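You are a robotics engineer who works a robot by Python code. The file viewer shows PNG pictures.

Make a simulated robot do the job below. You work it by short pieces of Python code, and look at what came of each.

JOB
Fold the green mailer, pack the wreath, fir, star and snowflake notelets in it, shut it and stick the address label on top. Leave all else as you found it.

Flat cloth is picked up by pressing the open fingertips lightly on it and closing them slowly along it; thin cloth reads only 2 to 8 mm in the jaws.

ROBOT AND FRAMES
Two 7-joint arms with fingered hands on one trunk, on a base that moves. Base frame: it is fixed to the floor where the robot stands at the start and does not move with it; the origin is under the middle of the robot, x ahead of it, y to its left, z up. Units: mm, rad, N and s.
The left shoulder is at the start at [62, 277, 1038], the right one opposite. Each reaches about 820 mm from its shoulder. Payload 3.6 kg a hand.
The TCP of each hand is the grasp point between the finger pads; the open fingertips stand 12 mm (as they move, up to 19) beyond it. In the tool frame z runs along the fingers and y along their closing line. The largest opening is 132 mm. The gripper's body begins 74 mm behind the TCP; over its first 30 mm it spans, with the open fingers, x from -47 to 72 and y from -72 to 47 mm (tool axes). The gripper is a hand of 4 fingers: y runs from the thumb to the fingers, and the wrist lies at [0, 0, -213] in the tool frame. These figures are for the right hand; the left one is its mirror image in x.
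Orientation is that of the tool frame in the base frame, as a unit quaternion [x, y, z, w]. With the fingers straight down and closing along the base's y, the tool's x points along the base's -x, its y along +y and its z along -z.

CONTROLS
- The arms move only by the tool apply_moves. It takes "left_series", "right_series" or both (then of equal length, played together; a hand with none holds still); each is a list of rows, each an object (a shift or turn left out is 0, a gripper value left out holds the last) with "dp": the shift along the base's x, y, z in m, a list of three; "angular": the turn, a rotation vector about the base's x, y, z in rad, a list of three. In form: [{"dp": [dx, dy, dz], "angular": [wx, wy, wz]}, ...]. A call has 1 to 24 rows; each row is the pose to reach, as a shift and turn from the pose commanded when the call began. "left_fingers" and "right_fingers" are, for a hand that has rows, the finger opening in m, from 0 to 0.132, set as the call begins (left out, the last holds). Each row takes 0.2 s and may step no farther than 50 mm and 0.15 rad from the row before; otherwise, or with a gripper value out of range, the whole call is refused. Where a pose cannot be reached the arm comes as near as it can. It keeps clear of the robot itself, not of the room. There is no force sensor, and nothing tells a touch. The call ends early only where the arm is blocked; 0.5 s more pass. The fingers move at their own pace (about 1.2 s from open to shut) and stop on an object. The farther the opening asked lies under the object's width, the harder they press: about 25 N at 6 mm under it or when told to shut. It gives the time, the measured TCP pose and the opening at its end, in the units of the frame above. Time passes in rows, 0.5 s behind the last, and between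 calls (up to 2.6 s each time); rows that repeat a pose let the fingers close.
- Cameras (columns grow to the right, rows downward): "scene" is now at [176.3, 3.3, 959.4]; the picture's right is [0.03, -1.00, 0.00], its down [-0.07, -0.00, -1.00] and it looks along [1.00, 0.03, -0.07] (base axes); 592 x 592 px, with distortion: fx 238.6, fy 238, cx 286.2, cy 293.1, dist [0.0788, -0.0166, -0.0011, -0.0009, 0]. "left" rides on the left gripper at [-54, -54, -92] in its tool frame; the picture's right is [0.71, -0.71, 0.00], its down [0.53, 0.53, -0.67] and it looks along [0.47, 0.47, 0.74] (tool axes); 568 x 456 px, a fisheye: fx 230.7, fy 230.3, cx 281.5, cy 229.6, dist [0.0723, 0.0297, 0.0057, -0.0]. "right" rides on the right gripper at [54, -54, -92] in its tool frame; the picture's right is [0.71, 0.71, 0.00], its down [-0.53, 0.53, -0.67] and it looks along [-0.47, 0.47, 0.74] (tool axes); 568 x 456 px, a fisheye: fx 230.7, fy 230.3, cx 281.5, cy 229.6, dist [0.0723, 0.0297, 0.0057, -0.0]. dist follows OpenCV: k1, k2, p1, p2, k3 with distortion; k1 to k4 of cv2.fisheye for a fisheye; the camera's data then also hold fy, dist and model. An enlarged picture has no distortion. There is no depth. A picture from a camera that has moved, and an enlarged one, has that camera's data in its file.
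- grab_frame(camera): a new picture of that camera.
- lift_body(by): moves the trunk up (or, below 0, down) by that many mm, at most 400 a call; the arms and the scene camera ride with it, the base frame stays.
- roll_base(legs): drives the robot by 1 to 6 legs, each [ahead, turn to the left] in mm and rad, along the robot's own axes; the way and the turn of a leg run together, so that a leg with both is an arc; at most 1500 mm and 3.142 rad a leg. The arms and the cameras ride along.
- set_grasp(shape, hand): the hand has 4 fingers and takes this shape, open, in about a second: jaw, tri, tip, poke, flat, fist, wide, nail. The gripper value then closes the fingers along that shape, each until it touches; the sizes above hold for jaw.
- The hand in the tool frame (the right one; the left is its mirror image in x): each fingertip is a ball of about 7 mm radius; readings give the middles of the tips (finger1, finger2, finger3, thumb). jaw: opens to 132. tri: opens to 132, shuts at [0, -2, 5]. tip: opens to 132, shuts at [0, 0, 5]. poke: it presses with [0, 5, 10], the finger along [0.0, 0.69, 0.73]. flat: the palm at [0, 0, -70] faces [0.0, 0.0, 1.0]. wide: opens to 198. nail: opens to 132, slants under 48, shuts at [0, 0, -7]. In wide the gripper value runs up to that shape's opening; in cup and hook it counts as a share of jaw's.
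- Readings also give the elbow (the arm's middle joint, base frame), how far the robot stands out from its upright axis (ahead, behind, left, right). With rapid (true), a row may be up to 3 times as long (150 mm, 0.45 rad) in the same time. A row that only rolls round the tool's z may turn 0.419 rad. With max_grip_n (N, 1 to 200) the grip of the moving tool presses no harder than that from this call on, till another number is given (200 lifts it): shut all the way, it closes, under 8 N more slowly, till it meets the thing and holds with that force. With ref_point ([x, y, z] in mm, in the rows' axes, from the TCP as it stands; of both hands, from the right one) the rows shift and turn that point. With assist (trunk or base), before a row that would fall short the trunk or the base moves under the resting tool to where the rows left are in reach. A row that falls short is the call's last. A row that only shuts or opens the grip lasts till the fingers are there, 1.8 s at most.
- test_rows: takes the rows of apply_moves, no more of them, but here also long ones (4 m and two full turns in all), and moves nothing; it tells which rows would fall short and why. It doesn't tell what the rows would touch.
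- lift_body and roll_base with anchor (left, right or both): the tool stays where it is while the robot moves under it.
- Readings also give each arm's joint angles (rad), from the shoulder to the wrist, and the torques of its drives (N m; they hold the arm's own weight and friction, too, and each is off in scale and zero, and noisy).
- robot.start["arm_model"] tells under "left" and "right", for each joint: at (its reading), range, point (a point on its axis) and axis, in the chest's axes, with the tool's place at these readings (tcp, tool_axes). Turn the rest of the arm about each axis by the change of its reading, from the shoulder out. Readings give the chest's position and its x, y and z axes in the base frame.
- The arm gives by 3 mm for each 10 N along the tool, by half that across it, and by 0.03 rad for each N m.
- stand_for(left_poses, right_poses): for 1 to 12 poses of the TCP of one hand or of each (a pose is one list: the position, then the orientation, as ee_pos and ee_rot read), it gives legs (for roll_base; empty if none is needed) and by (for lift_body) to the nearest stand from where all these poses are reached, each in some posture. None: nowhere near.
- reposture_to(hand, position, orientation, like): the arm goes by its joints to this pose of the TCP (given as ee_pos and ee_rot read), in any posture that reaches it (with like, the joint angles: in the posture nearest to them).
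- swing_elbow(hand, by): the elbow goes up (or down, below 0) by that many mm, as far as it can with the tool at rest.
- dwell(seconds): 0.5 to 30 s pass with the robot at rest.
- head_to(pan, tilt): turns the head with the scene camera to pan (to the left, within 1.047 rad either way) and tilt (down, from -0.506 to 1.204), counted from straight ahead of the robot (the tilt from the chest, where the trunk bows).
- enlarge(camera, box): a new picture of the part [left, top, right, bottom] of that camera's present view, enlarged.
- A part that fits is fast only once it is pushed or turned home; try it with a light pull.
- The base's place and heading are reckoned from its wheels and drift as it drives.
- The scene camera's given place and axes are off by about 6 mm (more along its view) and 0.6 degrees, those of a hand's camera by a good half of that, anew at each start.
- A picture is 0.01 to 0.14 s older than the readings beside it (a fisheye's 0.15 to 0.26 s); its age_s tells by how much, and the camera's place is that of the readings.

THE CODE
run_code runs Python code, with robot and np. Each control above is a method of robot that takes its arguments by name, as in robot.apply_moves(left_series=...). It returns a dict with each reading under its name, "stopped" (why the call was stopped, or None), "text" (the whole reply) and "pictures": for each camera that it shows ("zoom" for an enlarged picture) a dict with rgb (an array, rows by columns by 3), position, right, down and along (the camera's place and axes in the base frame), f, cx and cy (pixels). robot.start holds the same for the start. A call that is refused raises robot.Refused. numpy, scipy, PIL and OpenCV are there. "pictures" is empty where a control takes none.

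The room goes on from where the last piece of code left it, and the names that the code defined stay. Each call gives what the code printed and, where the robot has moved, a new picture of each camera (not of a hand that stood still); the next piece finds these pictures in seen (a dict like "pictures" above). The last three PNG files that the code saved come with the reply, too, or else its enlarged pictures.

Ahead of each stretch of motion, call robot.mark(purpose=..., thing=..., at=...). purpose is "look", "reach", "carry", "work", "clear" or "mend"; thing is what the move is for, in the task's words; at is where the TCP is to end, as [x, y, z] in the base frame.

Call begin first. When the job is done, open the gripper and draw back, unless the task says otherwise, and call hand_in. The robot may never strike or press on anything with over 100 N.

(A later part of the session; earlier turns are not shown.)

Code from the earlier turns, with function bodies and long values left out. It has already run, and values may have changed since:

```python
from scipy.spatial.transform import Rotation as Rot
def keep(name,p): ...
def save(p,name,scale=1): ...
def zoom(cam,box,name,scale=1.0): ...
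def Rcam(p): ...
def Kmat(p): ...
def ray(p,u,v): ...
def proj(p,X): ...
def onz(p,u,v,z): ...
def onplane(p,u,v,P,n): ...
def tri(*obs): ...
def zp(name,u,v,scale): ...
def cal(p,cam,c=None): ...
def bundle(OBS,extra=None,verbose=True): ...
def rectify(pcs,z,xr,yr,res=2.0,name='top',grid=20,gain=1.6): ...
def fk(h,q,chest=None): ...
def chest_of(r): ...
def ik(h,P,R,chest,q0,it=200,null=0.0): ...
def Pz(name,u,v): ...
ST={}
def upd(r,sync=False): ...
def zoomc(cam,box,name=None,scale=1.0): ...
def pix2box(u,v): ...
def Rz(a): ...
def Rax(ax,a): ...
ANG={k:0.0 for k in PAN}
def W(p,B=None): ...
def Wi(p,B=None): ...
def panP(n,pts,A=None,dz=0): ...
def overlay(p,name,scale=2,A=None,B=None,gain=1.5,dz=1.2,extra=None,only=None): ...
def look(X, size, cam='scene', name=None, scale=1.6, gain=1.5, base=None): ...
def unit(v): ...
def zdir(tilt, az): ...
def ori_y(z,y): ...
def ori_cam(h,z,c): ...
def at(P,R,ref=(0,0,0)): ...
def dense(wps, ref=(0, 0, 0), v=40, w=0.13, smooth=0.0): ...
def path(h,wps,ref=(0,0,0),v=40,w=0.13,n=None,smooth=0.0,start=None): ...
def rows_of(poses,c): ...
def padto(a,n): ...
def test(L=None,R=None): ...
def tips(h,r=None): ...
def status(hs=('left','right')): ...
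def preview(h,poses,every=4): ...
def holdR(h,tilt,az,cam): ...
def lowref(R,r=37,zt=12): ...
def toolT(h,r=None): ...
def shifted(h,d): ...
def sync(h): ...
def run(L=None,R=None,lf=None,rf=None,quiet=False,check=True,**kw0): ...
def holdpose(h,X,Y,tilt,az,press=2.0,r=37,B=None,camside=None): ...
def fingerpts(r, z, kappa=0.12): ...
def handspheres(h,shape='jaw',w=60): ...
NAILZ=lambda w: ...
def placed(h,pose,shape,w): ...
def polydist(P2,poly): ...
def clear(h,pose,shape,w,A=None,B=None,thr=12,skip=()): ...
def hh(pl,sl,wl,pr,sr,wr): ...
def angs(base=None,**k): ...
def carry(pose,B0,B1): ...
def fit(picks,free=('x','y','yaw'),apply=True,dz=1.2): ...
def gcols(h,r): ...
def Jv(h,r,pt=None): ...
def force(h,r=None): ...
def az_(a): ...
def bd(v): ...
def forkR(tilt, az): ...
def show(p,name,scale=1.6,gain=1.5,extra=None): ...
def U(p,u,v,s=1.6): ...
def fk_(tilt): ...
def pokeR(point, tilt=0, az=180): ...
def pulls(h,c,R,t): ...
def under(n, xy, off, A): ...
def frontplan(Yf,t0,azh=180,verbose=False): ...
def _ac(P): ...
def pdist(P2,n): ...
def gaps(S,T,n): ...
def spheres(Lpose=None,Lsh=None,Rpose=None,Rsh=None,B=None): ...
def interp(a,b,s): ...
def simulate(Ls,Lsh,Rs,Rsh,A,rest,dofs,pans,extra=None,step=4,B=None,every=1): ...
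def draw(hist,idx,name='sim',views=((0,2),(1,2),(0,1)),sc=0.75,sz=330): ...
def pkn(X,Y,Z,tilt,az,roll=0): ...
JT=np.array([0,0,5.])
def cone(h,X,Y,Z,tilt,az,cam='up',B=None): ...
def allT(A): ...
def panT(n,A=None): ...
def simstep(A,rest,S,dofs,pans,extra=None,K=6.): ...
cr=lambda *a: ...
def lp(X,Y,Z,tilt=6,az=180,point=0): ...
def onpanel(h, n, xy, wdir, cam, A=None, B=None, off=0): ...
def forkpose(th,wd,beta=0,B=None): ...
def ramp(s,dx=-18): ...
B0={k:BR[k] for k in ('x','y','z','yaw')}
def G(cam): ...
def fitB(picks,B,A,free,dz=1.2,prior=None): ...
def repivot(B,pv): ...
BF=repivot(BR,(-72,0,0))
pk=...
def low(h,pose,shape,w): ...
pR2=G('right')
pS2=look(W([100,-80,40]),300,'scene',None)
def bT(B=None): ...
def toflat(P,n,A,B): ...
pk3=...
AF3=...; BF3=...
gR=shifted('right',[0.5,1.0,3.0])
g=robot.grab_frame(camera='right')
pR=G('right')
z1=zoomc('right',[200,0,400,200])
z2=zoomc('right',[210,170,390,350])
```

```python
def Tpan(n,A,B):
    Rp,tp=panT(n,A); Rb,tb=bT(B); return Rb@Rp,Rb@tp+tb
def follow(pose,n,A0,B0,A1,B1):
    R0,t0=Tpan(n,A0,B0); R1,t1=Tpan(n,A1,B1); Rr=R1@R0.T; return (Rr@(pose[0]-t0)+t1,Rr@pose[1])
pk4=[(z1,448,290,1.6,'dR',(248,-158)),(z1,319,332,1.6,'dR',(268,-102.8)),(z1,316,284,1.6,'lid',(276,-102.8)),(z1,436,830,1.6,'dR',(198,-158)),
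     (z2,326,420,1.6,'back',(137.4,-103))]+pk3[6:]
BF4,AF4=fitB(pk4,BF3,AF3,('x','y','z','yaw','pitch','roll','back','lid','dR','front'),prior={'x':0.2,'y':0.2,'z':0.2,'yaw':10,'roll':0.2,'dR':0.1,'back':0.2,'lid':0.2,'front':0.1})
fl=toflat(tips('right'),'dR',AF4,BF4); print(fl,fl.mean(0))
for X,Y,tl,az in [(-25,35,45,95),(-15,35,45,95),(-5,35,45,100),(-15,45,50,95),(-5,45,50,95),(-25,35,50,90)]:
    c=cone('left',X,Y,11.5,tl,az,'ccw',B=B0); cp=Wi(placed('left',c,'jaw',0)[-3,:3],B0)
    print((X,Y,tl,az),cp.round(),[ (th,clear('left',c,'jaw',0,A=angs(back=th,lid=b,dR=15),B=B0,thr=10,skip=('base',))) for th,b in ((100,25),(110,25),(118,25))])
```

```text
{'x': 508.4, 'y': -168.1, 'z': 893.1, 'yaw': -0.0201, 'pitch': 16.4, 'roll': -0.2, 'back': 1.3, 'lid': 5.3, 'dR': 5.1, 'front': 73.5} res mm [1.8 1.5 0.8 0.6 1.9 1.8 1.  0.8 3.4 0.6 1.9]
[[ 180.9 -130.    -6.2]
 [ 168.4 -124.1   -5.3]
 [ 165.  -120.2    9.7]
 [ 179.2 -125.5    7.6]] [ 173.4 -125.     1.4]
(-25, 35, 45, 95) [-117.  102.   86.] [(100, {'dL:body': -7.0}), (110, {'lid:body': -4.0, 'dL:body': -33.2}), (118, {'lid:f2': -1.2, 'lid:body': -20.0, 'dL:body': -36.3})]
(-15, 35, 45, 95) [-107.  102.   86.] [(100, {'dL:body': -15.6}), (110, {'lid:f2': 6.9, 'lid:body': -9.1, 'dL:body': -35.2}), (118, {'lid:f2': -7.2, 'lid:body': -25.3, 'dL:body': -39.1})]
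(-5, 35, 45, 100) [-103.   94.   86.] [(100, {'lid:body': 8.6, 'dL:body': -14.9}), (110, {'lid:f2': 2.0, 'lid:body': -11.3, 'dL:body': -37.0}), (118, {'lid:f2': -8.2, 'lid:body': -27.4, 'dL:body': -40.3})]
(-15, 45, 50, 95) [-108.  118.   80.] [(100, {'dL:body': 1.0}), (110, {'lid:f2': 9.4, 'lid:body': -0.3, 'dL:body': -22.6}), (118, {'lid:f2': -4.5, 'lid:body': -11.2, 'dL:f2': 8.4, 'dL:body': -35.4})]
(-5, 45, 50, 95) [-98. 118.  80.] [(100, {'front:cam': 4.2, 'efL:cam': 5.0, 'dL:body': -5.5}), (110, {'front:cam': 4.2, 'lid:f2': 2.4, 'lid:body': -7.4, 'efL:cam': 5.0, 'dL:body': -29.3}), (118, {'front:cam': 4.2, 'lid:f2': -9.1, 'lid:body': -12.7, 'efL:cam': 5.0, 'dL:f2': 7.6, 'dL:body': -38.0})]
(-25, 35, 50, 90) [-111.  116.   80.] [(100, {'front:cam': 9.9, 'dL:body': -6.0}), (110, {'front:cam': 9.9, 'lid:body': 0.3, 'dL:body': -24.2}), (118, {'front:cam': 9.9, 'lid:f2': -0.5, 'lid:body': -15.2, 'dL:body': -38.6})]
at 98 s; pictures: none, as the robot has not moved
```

```python
FX=(173.5,-125.5)
Pp=tips('right').mean(0); print(Pp)
def Bat(pitch,z,A,Px,Py,yaw,roll=0.0):
    B=dict(BF4,pitch=pitch,z=z,yaw=yaw,roll=roll); q=W(panP('dR',[FX],A),B)[0]; B['x']+=Px-q[0]; B['y']+=Py-q[1]; return B
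q0=W(panP('dR',[FX],AF4),BF4)[0]; print(q0)
A5=dict(AF4,back=-1.0,lid=-1.0,front=86.0)
B5=Bat(-10.0,801.3,A5,q0[0],q0[1],BF4['yaw']); print(B5,W(panP('dR',[FX],A5),B5))
Bflat={'x':B5['x'],'y':B5['y'],'z':801.0,'yaw':B5['yaw']}
for X,Y,tl,az in [(-30,75,47,95),(-35,75,47,92),(-25,75,47,95),(-30,65,47,95)]:
    c=cone('left',X,Y,11.5,tl,az,'ccw',B=Bflat); cp=Wi(placed('left',c,'jaw',0)[-3,:3],Bflat)
    print((X,Y,tl,az),cp.round(),low('left',c,'jaw',0),[ (th,clear('left',c,'jaw',0,A=angs(back=th,lid=b,dR=15),B=Bflat,thr=10,skip=('base',))) for th,b in ((100,22),(110,22),(118,22))])
```

```text
[ 671.3 -296.1  833.1]
[ 671.2 -296.8  831.7]
{'x': np.float64(503.9141643300899), 'y': np.float64(-167.97220409382052), 'z': 801.3, 'yaw': np.float64(-0.020133271616424135), 'pitch': -10.0, 'pivot': (-72, 0, 0), 'roll': 0.0} [[ 671.2 -296.8  843.6]]
(-30, 75, 47, 95) [-123.  145.   84.] (2.0, 'f3') [(100, {'front:th': 8.0, 'efL:th': 7.5, 'outL:f3': 6.7, 'outL:th': 7.5}), (110, {'front:th': 8.0, 'efL:th': 7.5, 'outL:f3': 6.7, 'outL:th': 7.5, 'dL:body': -0.2}), (118, {'front:th': 8.0, 'lid:f2': 8.1, 'efL:th': 7.5, 'outL:f3': 6.7, 'outL:th': 7.5, 'dL:f2': 5.6, 'dL:body': -19.3})]
(-35, 75, 47, 92) [-124.  149.   84.] (2.0, 'f3') [(100, {'front:th': 6.2, 'efL:th': 5.0, 'outL:f3': 6.9, 'outL:th': 7.2}), (110, {'front:th': 6.2, 'efL:th': 5.0, 'outL:f3': 6.9, 'outL:th': 7.2, 'dL:body': -0.0}), (118, {'front:th': 6.2, 'lid:f2': 9.3, 'lid:body': 9.9, 'efL:th': 5.0, 'outL:f3': 6.9, 'outL:th': 7.2, 'dL:f2': 7.5, 'dL:body': -19.1})]
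(-25, 75, 47, 95) [-118.  145.   84.] (2.0, 'f3') [(100, {'outL:f3': 6.7, 'outL:th': 7.5}), (110, {'outL:f3': 6.7, 'outL:th': 7.5, 'dL:body': -3.7}), (118, {'lid:f2': 5.4, 'lid:body': 9.5, 'outL:f3': 6.7, 'outL:th': 7.5, 'dL:f2': 2.3, 'dL:body': -21.9})]
(-30, 65, 47, 95) [-123.  135.   84.] (2.0, 'f3') [(100, {'front:th': 6.8, 'efL:th': 7.1, 'outL:f3': 8.4, 'outL:th': 9.3}), (110, {'front:th': 6.8, 'efL:th': 7.1, 'outL:f3': 8.4, 'outL:th': 9.3, 'dL:body': -5.9}), (118, {'front:th': 6.8, 'lid:f2': 5.6, 'lid:body': 1.3, 'efL:th': 7.1, 'outL:f3': 8.4, 'outL:th': 9.3, 'dL:f2': 5.6, 'dL:body': -22.6})]
at 98 s; pictures: none, as the robot has not moved
```

```python
L0=ST['cmd_left']; R0=ST['cmd_right']; Lw=[];Rw=[]
for s in np.linspace(0,1,7)[1:]:
    A={k:AF4[k]+s*(A5[k]-AF4[k]) for k in AF4}
    B=Bat(BF4['pitch']+s*(B5['pitch']-BF4['pitch']),BF4['z']+s*(B5['z']-BF4['z']),A,q0[0],q0[1],BF4['yaw'],BF4['roll']*(1-s))
    Lw.append(follow(L0,'front',AF4,BF4,A,B)); Rw.append(follow(R0,'dR',AF4,BF4,A,B))
    print(Lw[-1][0].round(),Rw[-1][0].round(),low('right',Rw[-1],'jaw',6),low('left',Lw[-1],'jaw',6))
preview('left',Lw,5); preview('right',Rw,5)
robot.mark(purpose='carry',thing='green mailer blank, front edge down on the table',at=[float(x) for x in Lw[-1][0].round()])
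r=run(L=Lw,R=Rw)
pR=G('right'); overlay(pR,'ovR',2,B=B5,A=A5,extra=tips('right'))
pL=G('left'); overlay(pL,'ovL',2,B=B5,A=A5,extra=tips('left'))
pS=G('scene'); overlay(pS,'ovS',2,B=B5,A=A5)
```

```text
[ 430. -139.  927.] [ 671. -301.  838.] (16.4, 'f2') (112.0, 'th')
[ 426. -139.  912.] [ 671. -301.  839.] (16.3, 'f2') (96.3, 'th')
[ 422. -139.  896.] [ 670. -301.  842.] (16.3, 'f2') (80.5, 'th')
[ 420. -139.  881.] [ 670. -301.  844.] (16.4, 'f2') (64.6, 'th')
[ 419. -139.  865.] [ 670. -301.  846.] (16.6, 'f2') (48.7, 'th')
[ 420. -139.  849.] [ 670. -301.  848.] (16.6, 'f2') (32.8, 'th')
0 tcp [ 430. -139.  927.] q [1.49, 0.32, -1.5, 1.82, -1.95, 0.78, -2.04] elbow [ 459.  264. 1164.] wrist [ 424.  -17. 1102.] err 0.0 0.0
5 tcp [ 420. -139.  849.] q [1.33, 0.23, -1.64, 1.82, -2.46, 0.84, -1.84] elbow [ 446.  252. 1104.] wrist [ 379.  -16. 1019.] err 0.0 0.0
0 tcp [ 671. -301.  838.] q [0.67, 0.82, -0.75, 0.89, 2.44, -1.05, 2.18] elbow [ 330. -474. 1027.] wrist [ 599. -483.  921.] err 0.0 0.0
5 tcp [ 670. -301.  848.] q [0.57, 0.82, -0.63, 0.99, 2.46, -0.98, 1.92] elbow [ 307. -480. 1011.] wrist [ 579. -483.  910.] err 0.0 0.0
6 rows: every row is in reach
left pos [421.4, -139.1, 852.0] err [ 1.8 -0.4  2.7] rot err [-0.002, 0.005, 0.001] w 3.1 elbow [445.3, 252.9, 1105.5] 
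   q [1.33, 0.23, -1.628, 1.826, -2.454, 0.845, -1.84] tau [12.28, 2.15, 2.13, -0.21, -0.03, 0.34, 0.06] 
   tips tool [[-6.6, 0.1, 4.0], [-0.7, 7.6, 4.1], [6.6, -0.1, 4.9], [-0.2, -5.8, 5.2]] 
   tips box [[-98.5, 20.2, 49.4], [-89.5, 19.3, 52.2], [-88.2, 27.5, 45.5], [-96.8, 26.7, 43.7]]
right pos [669.3, -301.4, 846.2] err [-0.5 -0.9 -1.3] rot err [-0.0, -0.0, -0.002] w 3.8 elbow [302.9, -482.2, 1008.7] 
   q [0.555, 0.82, -0.618, 1.005, 2.447, -0.969, 1.932] tau [13.61, 9.54, 6.06, 0.67, 0.9, -0.22, -0.1] 
   tips tool [[8.3, 0.2, 4.4], [-0.1, 8.4, 5.1], [-8.8, 0.0, 3.8], [-0.3, -7.3, 5.1]] 
   tips box [[162.6, -134.4, 39.8], [152.3, -129.6, 36.8], [150.3, -126.2, 48.3], [161.0, -129.3, 49.9]]
t 99.7 chest [109.3, 0.4, 1182.1] stopped None
at 100 s; pictures: scene, right, left, ovR.png, ovL.png, ovS.png
```

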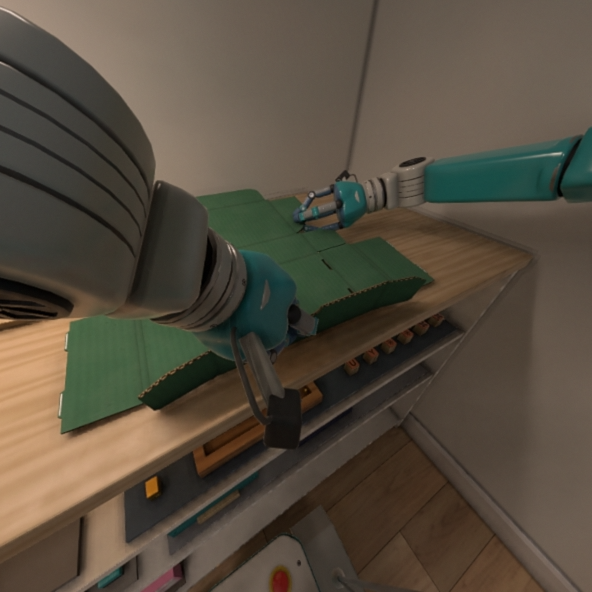

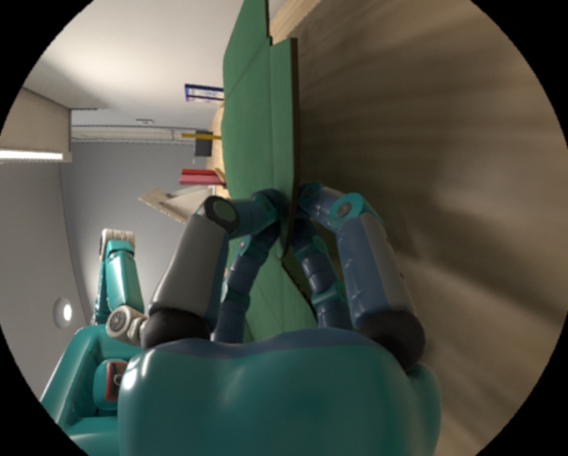

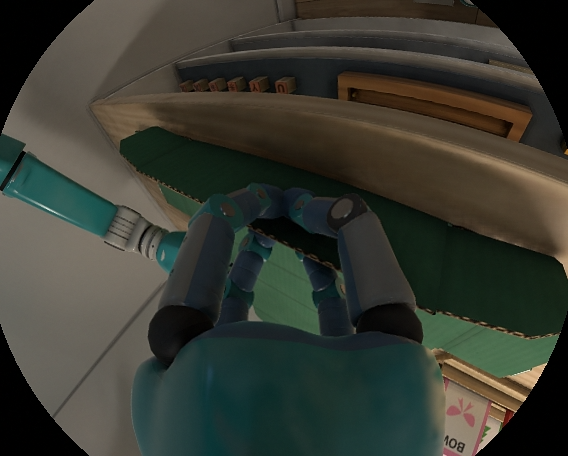

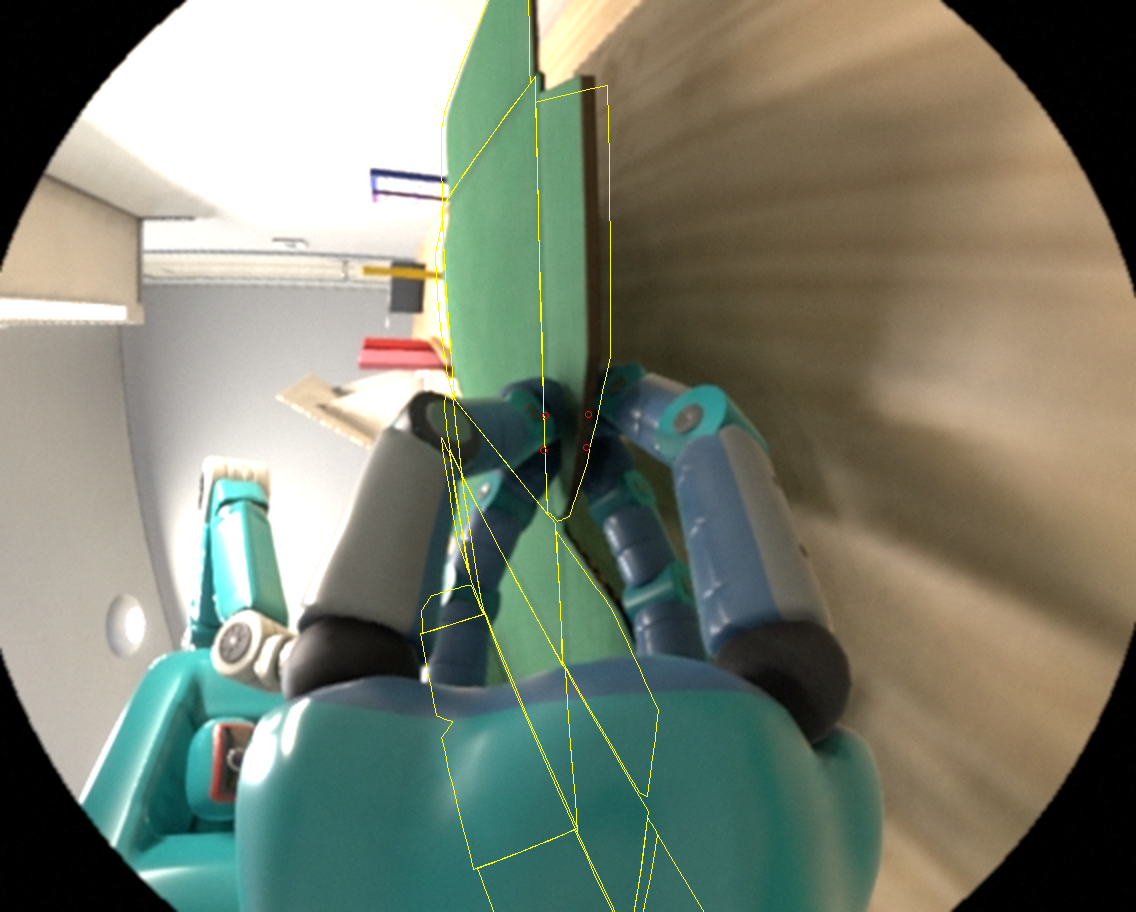

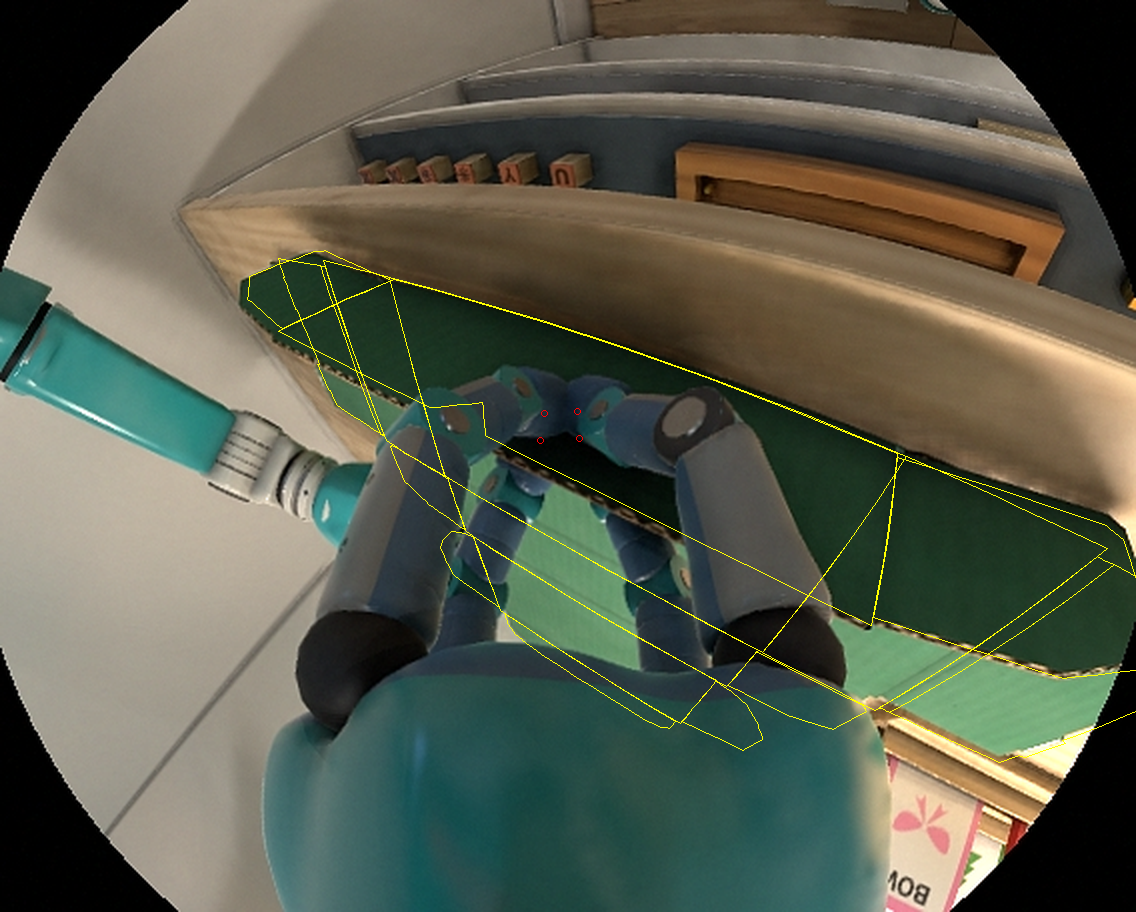

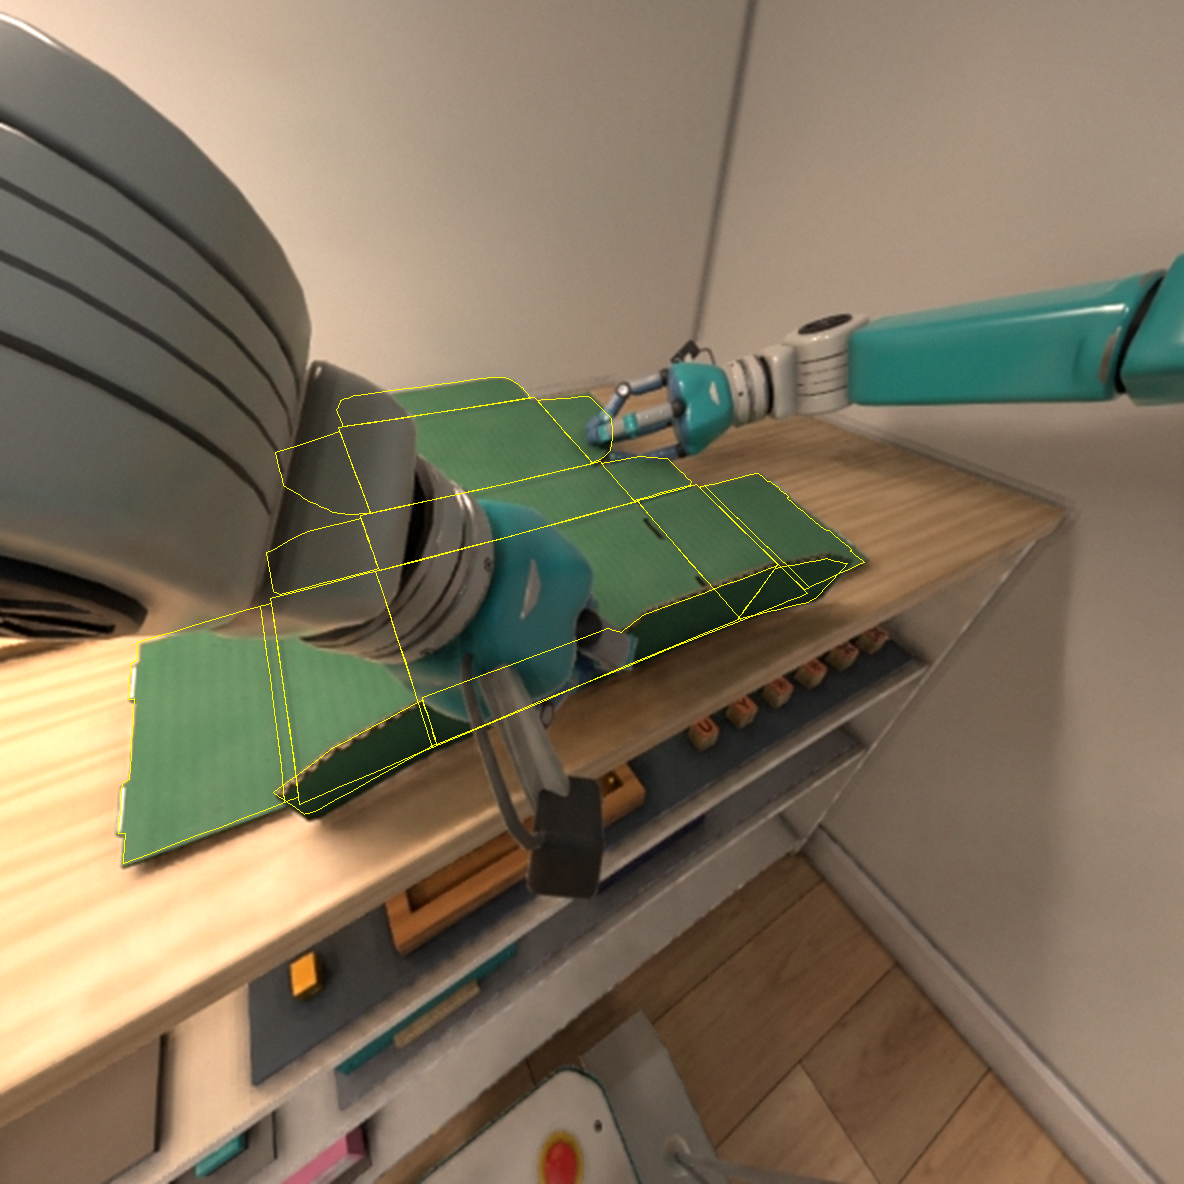

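```python
FX=(173.5,-125.5)
def beta(th): return 0.36*min(max(th,0),66)
PHI=[8,30,60,90,120,145,170]
WDW=[(-0.42,-0.86,0.30),(-0.36,-0.86,0.36),(-0.30,-0.87,0.40),(-0.25,-0.87,0.43),(-0.22,-0.87,0.45),(-0.2,-0.87,0.45),(-0.18,-0.87,0.45)]
def Rpose(th,B,be=None,de=12,off=(0,0,0),pitch=0):
    be=beta(th) if be is None else be; A=angs(back=th,lid=be,dR=de); ph=th+be-pitch
    P=W(panP('dR',[FX],A)[0],B)+np.array(off); wd=np.array([np.interp(ph,PHI,[w[i] for w in WDW]) for i in range(3)])
    Rl,_=Tpan('lid',A,B); return at(P,ori_cam('right',-unit(wd),Rl[:,0]),JT),A
print(-ST['cmd_right'][1][:,2])
for th in (22,35,50,65,80,100,115,130,140):
    q,A=Rpose(th,Bflat); Rl,_=Tpan('lid',A,Bflat)
    print(th,q[0].round(),'wd lid',(-Rl.T@q[1][:,2]).round(2),low('right',q,'jaw',6),{k:v for k,v in clear('right',q,'jaw',8,A=A,B=Bflat,thr=10).items() if not k.startswith('dR')})
preview('right',[Rpose(th,Bflat)[0] for th in range(20,141,10)],3)
```

```text
[-0.4 -0.9  0.3]
22 [ 661. -301.  849.] wd lid [-0.1 -0.9  0.5] (17.0, 'f2') {'ebR:f2': 6.9}
35 [ 646. -300.  870.] wd lid [ 0.1 -0.9  0.5] (38.7, 'f2') {}
50 [ 623. -300.  888.] wd lid [ 0.3 -0.9  0.4] (60.6, 'f2') {}
65 [ 596. -299.  899.] wd lid [ 0.4 -0.9  0.2] (78.6, 'f2') {}
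80 [ 570. -299.  902.] wd lid [ 0.5 -0.9  0.1] (77.1, 'f3') {}
100 [ 537. -298.  895.] wd lid [ 0.5 -0.9 -0.1] (66.8, 'f3') {'lid:f1': 9.4}
115 [ 514. -298.  883.] wd lid [ 0.4 -0.9 -0.2] (54.9, 'f3') {'lid:f1': 8.7}
130 [ 496. -297.  865.] wd lid [ 0.4 -0.9 -0.3] (40.0, 'f3') {'lid:f1': 8.5}
140 [ 486. -297.  851.] wd lid [ 0.3 -0.9 -0.4] (28.8, 'f3') {'lid:f1': 8.6}
0 tcp [ 663. -301.  846.] q [0.58, 0.82, -0.61, 0.99, 2.35, -1.03, 1.66] elbow [ 310. -480. 1014.] wrist [ 585. -484.  921.] err 0.0 0.0
3 tcp [ 623. -300.  888.] q [0.49, 0.95, -0.53, 1.29, 2.24, -1.04, 1.24] elbow [ 280. -514. 1030.] wrist [ 562. -484.  975.] err 0.0 0.0
6 tcp [ 570. -299.  902.] q [0.33, 1.02, -0.4, 1.53, 2.15, -1.06, 0.7] elbow [ 237. -535. 1029.] wrist [ 520. -483.  995.] err 0.0 0.0
9 tcp [ 522. -298.  888.] q [0.16, 1.0, -0.28, 1.67, 2.07, -1.09, 0.12] elbow [ 195. -538. 1014.] wrist [ 477. -483.  983.] err 0.0 0.0
12 tcp [ 486. -297.  851.] q [0.03, 0.92, -0.21, 1.68, 1.99, -1.14, -0.48] elbow [ 164. -526.  990.] wrist [ 447. -483.  947.] err 0.0 0.0
at 100 s; pictures: none, as the robot has not moved
```

```python
WDW=[(-0.42,-0.87,0.28),(-0.34,-0.90,0.25),(-0.22,-0.93,0.29),(-0.2,-0.92,0.33),(-0.22,-0.92,0.33),(-0.25,-0.91,0.32),(-0.25,-0.92,0.29)]
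for th in (22,35,50,65,80,100,115,130,140):
    q,A=Rpose(th,Bflat); Rl,_=Tpan('lid',A,Bflat)
    print(th,q[0].round(),'wd lid',(-Rl.T@q[1][:,2]).round(2),low('right',q,'jaw',6),{k:v for k,v in clear('right',q,'jaw',8,A=A,B=Bflat,thr=10).items() if not k.startswith('dR')})
preview('right',[Rpose(th,Bflat)[0] for th in range(20,141,10)],3)
L0=ST['cmd_left']
la=(L0[0]+np.array([-3,0,1]),L0[1]); lb=(L0[0]+np.array([-14,16,40]),L0[1])
lc=cone('left',-42,66,80,42,100,'ccw',B=Bflat); ld=cone('left',-26,75,45,46,95,'ccw',B=Bflat); le=cone('left',-26,75,24,46,95,'ccw',B=Bflat)
Lp=path('left',[lb,lc,ld,le],start=la,v=22,smooth=0.3)
A5b=dict(A5,front=77.0)
for q in Lp: print(Wi(q[0],Bflat).round(),clear('left',q,'jaw',22,A=A5b,B=B5,thr=8))
preview('left',Lp,3)
```

```text
22 [ 661. -301.  849.] wd lid [-0.2 -0.9  0.4] (11.8, 'f2') {'ebR:f2': 7.3}
35 [ 646. -301.  870.] wd lid [ 0.  -0.9  0.4] (33.2, 'f2') {}
50 [ 623. -300.  888.] wd lid [ 0.2 -0.9  0.3] (55.3, 'f2') {}
65 [ 596. -299.  898.] wd lid [ 0.3 -0.9  0.2] (73.8, 'f2') {}
80 [ 571. -299.  901.] wd lid [ 0.4 -0.9  0.1] (71.8, 'f3') {}
100 [ 537. -298.  894.] wd lid [ 0.4 -0.9 -0. ] (60.6, 'f3') {}
115 [ 514. -298.  882.] wd lid [ 0.4 -0.9 -0.1] (47.9, 'f3') {}
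130 [ 496. -297.  864.] wd lid [ 0.3 -0.9 -0.2] (32.2, 'f3') {'lid:f1': 9.8}
140 [ 486. -297.  850.] wd lid [ 0.3 -0.9 -0.2] (20.4, 'f3') {'lid:f1': 9.7}
0 tcp [ 663. -301.  845.] q [0.6, 0.75, -0.57, 0.84, 2.42, -1.16, 1.56] elbow [ 320. -463. 1005.] wrist [ 588. -492.  900.] err 0.0 0.0
3 tcp [ 623. -300.  888.] q [0.53, 0.86, -0.49, 1.1, 2.32, -1.23, 1.09] elbow [ 296. -495. 1017.] wrist [ 578. -498.  952.] err 0.0 0.0
6 tcp [ 571. -299.  901.] q [0.32, 0.94, -0.35, 1.42, 2.23, -1.17, 0.59] elbow [ 240. -521. 1011.] wrist [ 526. -495.  971.] err 0.0 0.0
9 tcp [ 521. -298.  887.] q [0.11, 0.91, -0.21, 1.6, 2.15, -1.13, 0.06] elbow [ 185. -524.  991.] wrist [ 471. -493.  956.] err 0.0 0.0
12 tcp [ 486. -297.  850.] q [-0.02, 0.8, -0.12, 1.61, 2.07, -1.18, -0.56] elbow [ 147. -504.  962.] wrist [ 433. -493.  914.] err 0.1 0.0
[-93.  35.  68.] {'front:f1': 4.5, 'front:th': -0.9}
[-97.  43.  85.] {'front:th': 6.8}
[-82.  51.  87.] {'front:th': 6.3}
[-63.  60.  85.] {}
[-45.  68.  82.] {}
[-35.  74.  67.] {}
[-27.  78.  48.] {}
[-26.  79.  27.] {'base:f3': -4.2, 'base:th': 0.2, 'outL:f3': 1.0}
0 tcp [ 411. -131.  869.] q [1.35, 0.26, -1.61, 1.9, -2.45, 0.89, -1.81] elbow [ 449.  260. 1114.] wrist [ 370.   -9. 1038.] err 0.0 0.0
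3 tcp [ 442. -107.  886.] q [1.33, 0.41, -1.56, 1.91, -2.3, 0.74, -1.84] elbow [ 450.  305. 1121.] wrist [ 414.   27. 1049.] err 0.0 0.0
6 tcp [478. -89. 849.] q [1.3, 0.47, -1.66, 1.73, -2.06, 0.38, -2.14] elbow [ 446.  327. 1115.] wrist [468.  63. 997.] err 0.0 0.0
7 tcp [479. -89. 828.] q [1.27, 0.44, -1.69, 1.68, -2.06, 0.35, -2.16] elbow [ 443.  323. 1103.] wrist [469.  64. 976.] err 0.0 0.0
at 100 s; pictures: none, as the robot has not moved
```

```python
lb=(L0[0]+np.array([-15,16,47]),L0[1]); lc=cone('left',-42,66,84,42,100,'ccw',B=Bflat)
hL=cone('left',-26,75,1.0,46,95,'ccw',B=Bflat)
robot.mark(purpose='reach',thing='base of the green mailer, to hold it down',at=[float(x) for x in hL[0].round()])
r=run(L=[la]+path('left',[lb],start=la,v=20),lf=24,quiet=True)
Lp=path('left',[lc,ld,cone('left',-26,75,32,46,95,'ccw',B=Bflat)],v=26,smooth=0.3)
Lp+=[cone('left',-26,75,z,46,95,'ccw',B=Bflat) for z in (23,16,10,4,1)]
R0=ST['cmd_right']; Rp=[R0]*(len(Lp)-5)
for pt,th in ((-8,3),(-4,13),(0,22),(0,23),(0,24)):
    Rp.append(Rpose(th,dict(B5,pitch=pt,z=801.0),pitch=pt)[0])
print([q[0].round(1).tolist() for q in Rp[-6:]])
r=run(L=Lp,R=Rp,lf=0)
A=angs(back=24,lid=beta(24),dR=12)
pR=G('right'); overlay(pR,'ovR',2,B=Bflat,A=A,extra=tips('right'))
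pL=G('left'); overlay(pL,'ovL',2,B=Bflat,A=A,extra=tips('left'))
pS=look(W([60,-30,0],Bflat),340,'scene',None); overlay(pS,'ovS',1.8,B=Bflat,A=A)
```

```text
4 rows: every row is in reach
[[669.8, -300.5, 847.5], [668.5, -300.7, 847.1], [665.5, -300.7, 849.2], [661.2, -300.7, 848.9], [660.3, -300.7, 850.6], [659.3, -300.7, 852.3]]
10 rows: every row is in reach
Traceback (most recent call last):
  File "code101", line 12, in <module>
    r=run(L=Lp,R=Rp,lf=0)
  File "code28", line 13, in run
    r=robot.apply_moves(**kw); ST['r']=r
Refused: row 7 steps farther than a row can; nothing moved
at 101 s; pictures: scene, left
```

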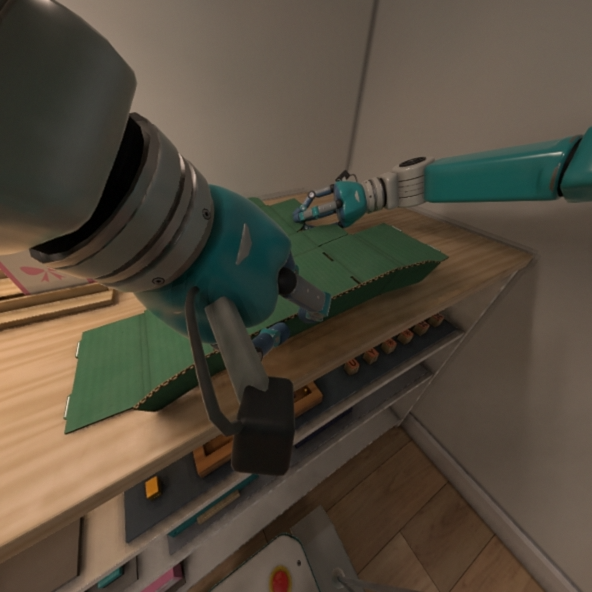

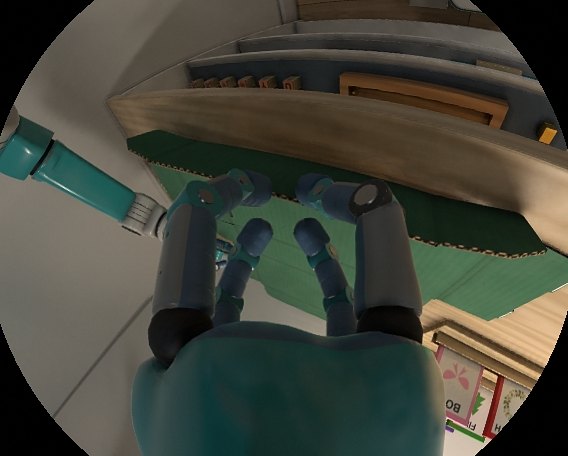

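```python
pL=G('left'); overlay(pL,'ovL',2,B=B5,A=A5b,extra=tips('left'))
pR=G('right'); overlay(pR,'ovR',2,B=B5,A=A5b,extra=tips('right'))
pS=G('scene'); overlay(pS,'ovS',2,B=B5,A=A5b)
```

```text
at 101 s; pictures: ovL.png, ovR.png, ovS.png
```

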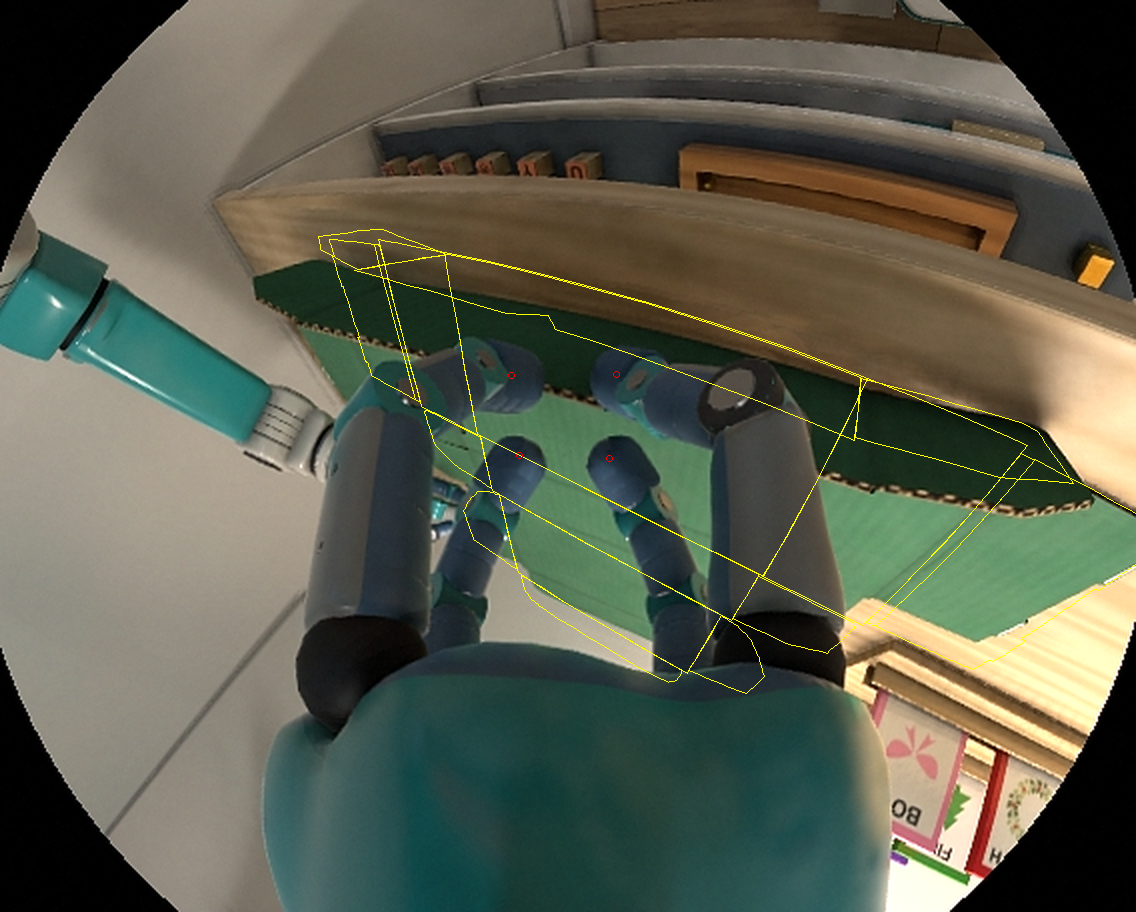

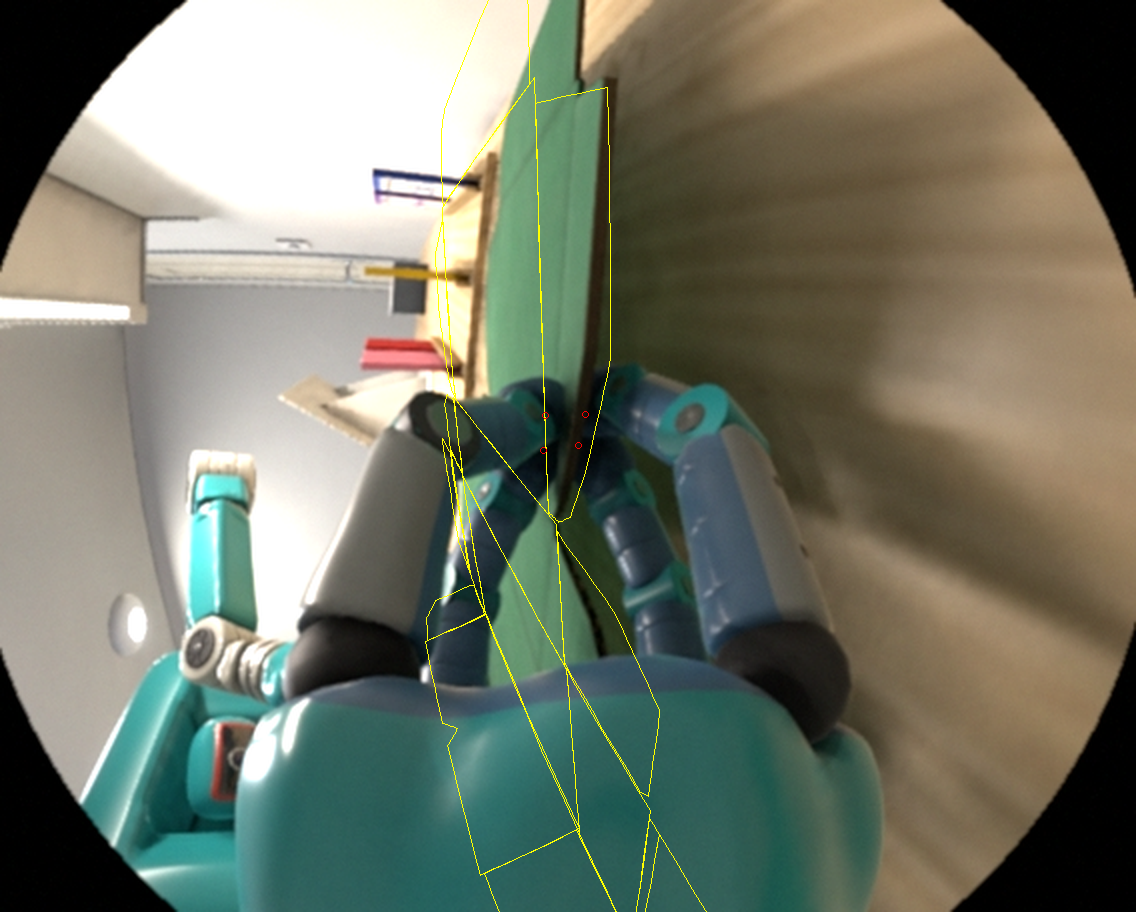

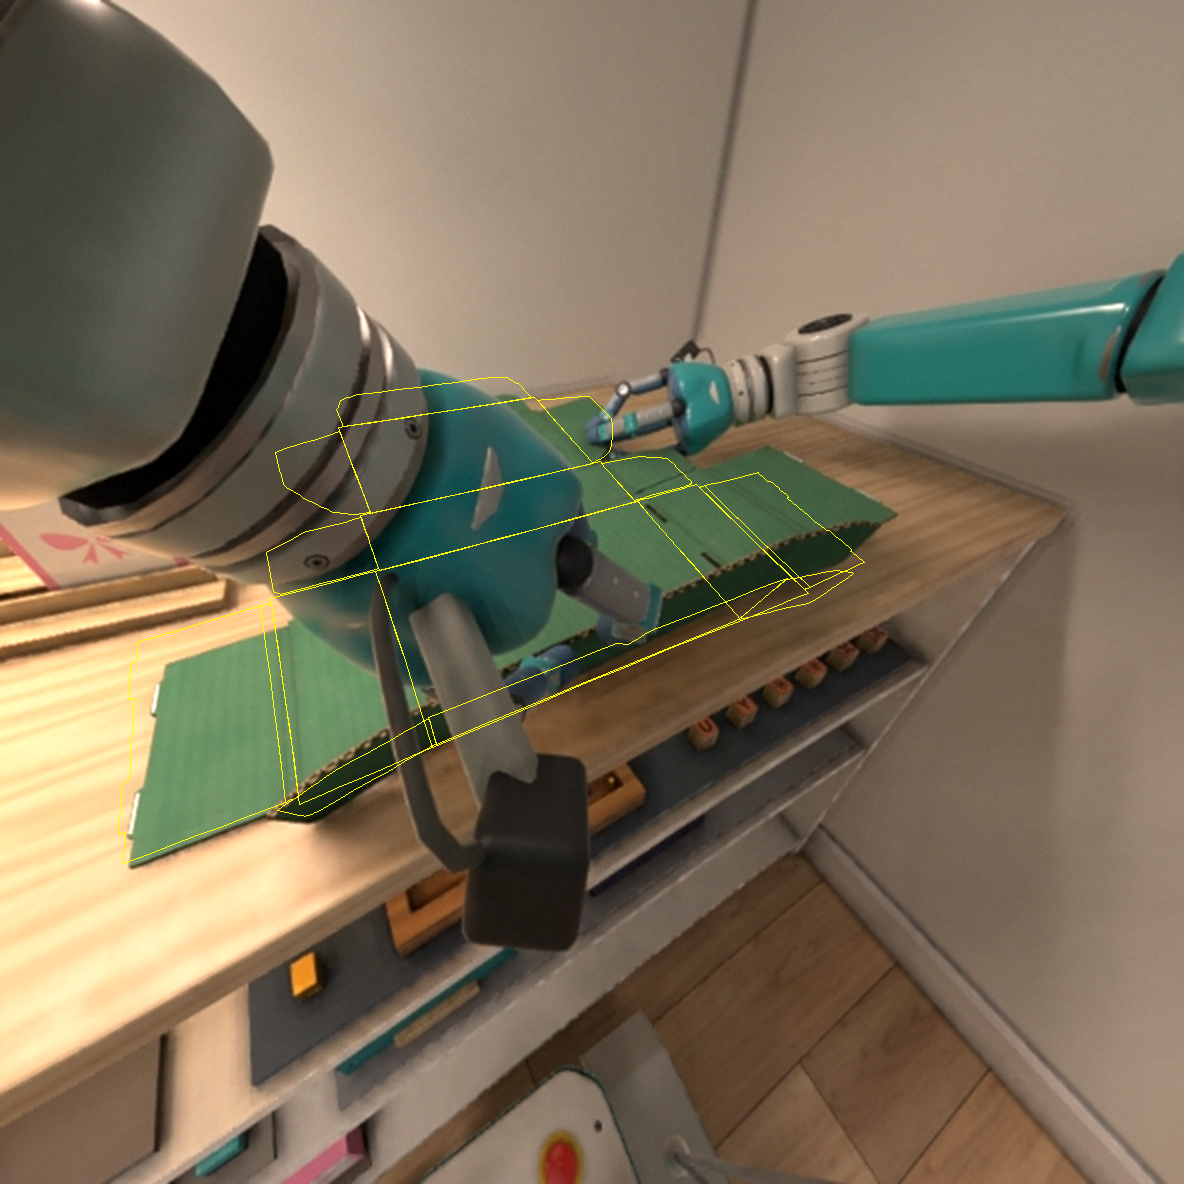

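```python
pk5=[(pS,166,663,2,'inL',(65,247.7)),(pS,131,864,2,'inL',(-65,247.7)),(pS,770,447,2,'inR',(65,-247.7)),(pS,893,513,2,'inR',(-65,-247.7)),
     (pL,1092,503,2,'efL',(-118.4,177),0),(pL,255,299,2,'efR',(-118.4,-177),0),(pL,980,639,2,'inL',(65,247.7)),(pL,873,489,2,'front',(-135.7,110.5),0),
     (pR,604,78,2,'dR',(248,-158)),(pR,581,92,2,'dR',(268,-102.8))]
B6,A6=fitB(pk5,dict(B5,pitch=-2,roll=-6,z=820),dict(A5b,dR=10),('x','y','z','yaw','pitch','roll','back','lid','dR','front','outL','outR','efL','efR'),prior={'back':0.3,'lid':0.3,'dR':0.1,'front':0.1,'outL':0.1,'outR':0.3,'efL':0.3,'efR':0.3})
print(toflat(tips('right'),'dR',A6,B6).mean(0)); print(W([[-72,113,0],[72,113,0],[-72,-113,0],[72,-113,0]],B6))
overlay(pS,'ovS',2,B=B6,A=A6)
for q in Lp: print(Wi(q[0],Bflat).round(),clear('left',q,'jaw',14,A=A6,B=B6,thr=8))
```

```text
{'x': 502.3, 'y': -168.2, 'z': 830.1, 'yaw': -0.0247, 'pitch': -0.9, 'roll': -7.1, 'back': -0.9, 'lid': -1.2, 'dR': 8.7, 'front': 69.0, 'outL': 0.7, 'outR': -4.3, 'efL': -8.2, 'efR': 0.7} res mm [1.4 0.9 3.3 0.5 0.8 0.7 4.1 1.3 1.  4.2]
[ 172.5 -125.2   -4.6]
[[ 433.3  -54.3  816.1]
 [ 577.2  -57.9  818.2]
 [ 427.3 -278.5  844.1]
 [ 571.3 -282.   846.3]]
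[-78.  53.  92.] {'front:f1': 4.9, 'front:th': -3.6}
[-57.  63.  90.] {'front:th': 7.0}
[-40.  71.  80.] {}
[-31.  76.  58.] {}
[-26.  79.  35.] {'base:f3': -3.2, 'base:th': -3.2, 'outL:f3': 7.1}
[-26.  79.  26.] {'base:f1': 0.3, 'base:f2': 0.3, 'base:f3': -8.3, 'base:th': -8.5, 'outL:f3': -1.8, 'outL:th': 0.4}
[-26.  79.  19.] {'base:f1': -6.6, 'base:f2': -6.7, 'base:f3': -8.3, 'base:th': -8.5, 'front:th': 7.4, 'efL:th': 5.8, 'outL:f3': -7.2, 'outL:th': -6.2}
[-26.  79.  13.] {'base:f1': -7.8, 'base:f2': -7.7, 'base:f3': -3.2, 'base:th': -4.9, 'front:th': 6.7, 'efL:th': 5.1, 'outL:f3': -9.7, 'outL:th': -9.7}
[-26.  79.   7.] {'base:f1': -8.5, 'base:f2': -8.4, 'base:f3': 2.3, 'base:th': 0.1, 'efL:th': 6.2, 'efL:cam': 3.5, 'outL:f3': -8.8, 'outL:th': -8.5}
[-26.  79.   4.] {'base:f1': -8.1, 'base:f2': -8.2, 'base:f3': 5.3, 'base:th': 2.7, 'efL:th': 6.4, 'efL:cam': 0.7, 'outL:f3': -7.8, 'outL:th': -8.1}
at 101 s; pictures: ovS.png
```

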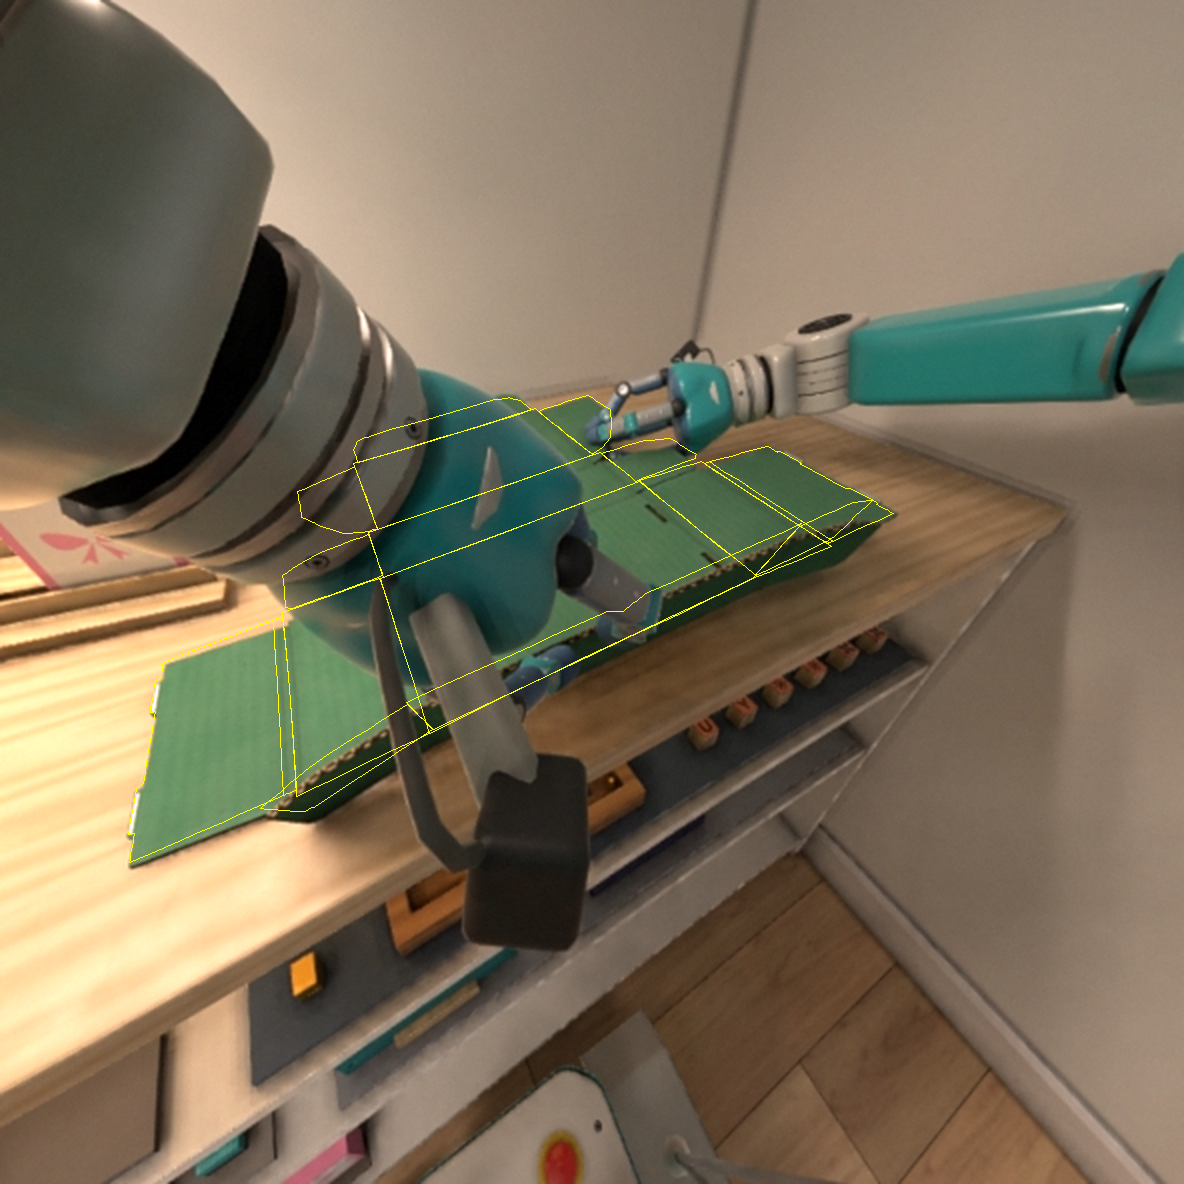

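```python
def mixp(a,b,s):
    rv=Rot.from_matrix(b[1]@a[1].T).as_rotvec(); return (a[0]+s*(b[0]-a[0]),Rot.from_rotvec(s*rv).as_matrix()@a[1])
def subdiv(L=None,R=None,v=48,w=0.145):
    n=max(len(x) for x in (L,R) if x is not None); S=[padto(L,n),padto(R,n)]; prev=[ST['cmd_left'],ST['cmd_right']]; out=[[],[]]
    for i in range(n):
        k=1
        for j in (0,1):
            if S[j]: k=max(k,int(np.ceil(np.linalg.norm(S[j][i][0]-prev[j][0])/v)),int(np.ceil(np.linalg.norm(Rot.from_matrix(S[j][i][1]@prev[j][1].T).as_rotvec())/w)))
        for j in (0,1):
            if S[j]: out[j]+=[mixp(prev[j],S[j][i],(m+1)/k) for m in range(k)]; prev[j]=S[j][i]
    return (out[0] or None),(out[1] or None)
def go(L=None,R=None,**kw):
    L,R=subdiv(L,R); return run(L=L,R=R,**kw)
lb2=shifted('left',[4,6,12]); lc=cone('left',-42,66,92,42,100,'ccw',B=Bflat); ld=cone('left',-26,75,60,46,95,'ccw',B=Bflat)
Lp=path('left',[lb2,lc,ld,cone('left',-26,75,42,46,95,'ccw',B=Bflat)],v=26,smooth=0.3)
Lp+=[cone('left',-26,75,z,46,95,'ccw',B=Bflat) for z in (31,23,16,10,4,1)]
R0=ST['cmd_right']; Rend=Rpose(22,Bflat)[0]
Rp=[R0]*(len(Lp)-6)+[mixp(R0,Rend,s) for s in (0.15,0.45,0.75,1.0)]+[Rpose(23,Bflat)[0],Rpose(24,Bflat)[0]]
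r=go(L=Lp,R=Rp,lf=0)
A=angs(back=24,lid=beta(24),dR=12)
pR=G('right'); overlay(pR,'ovR',2,B=Bflat,A=A,extra=tips('right'))
pL=G('left'); overlay(pL,'ovL',2,B=Bflat,A=A,extra=tips('left'))
pS=look(W([60,-30,0],Bflat),340,'scene',None); overlay(pS,'ovS',1.8,B=Bflat,A=A)
```

```text
12 rows: every row is in reach
left pos [478.7, -90.2, 817.1] err [-0.5 -1.3 11.6] rot err [-0.013, -0.002, 0.001] w 0.0 elbow [439.7, 320.5, 1089.4] 
   q [1.223, 0.433, -1.67, 1.649, -2.066, 0.347, -2.203] tau [7.26, 1.71, -4.17, -2.09, 0.08, 2.1, -0.01] 
   tips tool [[-6.2, -0.5, 5.4], [-0.3, 5.6, 5.9], [5.3, 0.0, 5.2], [0.5, -4.0, 5.1]] 
   tips box [[-41.5, 68.7, 15.3], [-33.0, 68.9, 15.1], [-33.5, 74.8, 9.8], [-39.6, 74.0, 10.3]]
right pos [657.9, -301.7, 851.9] err [-1.4 -1.  -0.4] rot err [0.002, 0.007, -0.003] w 4.1 elbow [314.7, -468.1, 1004.2] 
   q [0.583, 0.766, -0.545, 0.881, 2.398, -1.173, 1.51] tau [14.23, 10.22, 5.45, 1.79, 0.93, -0.45, -0.25] 
   tips tool [[9.1, -0.4, 4.6], [-0.6, 6.7, 4.8], [-8.8, 0.0, 3.8], [0.4, -5.3, 5.0]] 
   tips box [[153.5, -133.4, 48.8], [143.0, -131.0, 43.4], [136.7, -127.6, 51.2], [146.8, -128.9, 54.6]]
t 103.8 chest [108.7, 0.1, 1182.6] stopped None
at 104 s; pictures: scene, right, left, ovR.png, ovL.png, ovS.png
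```

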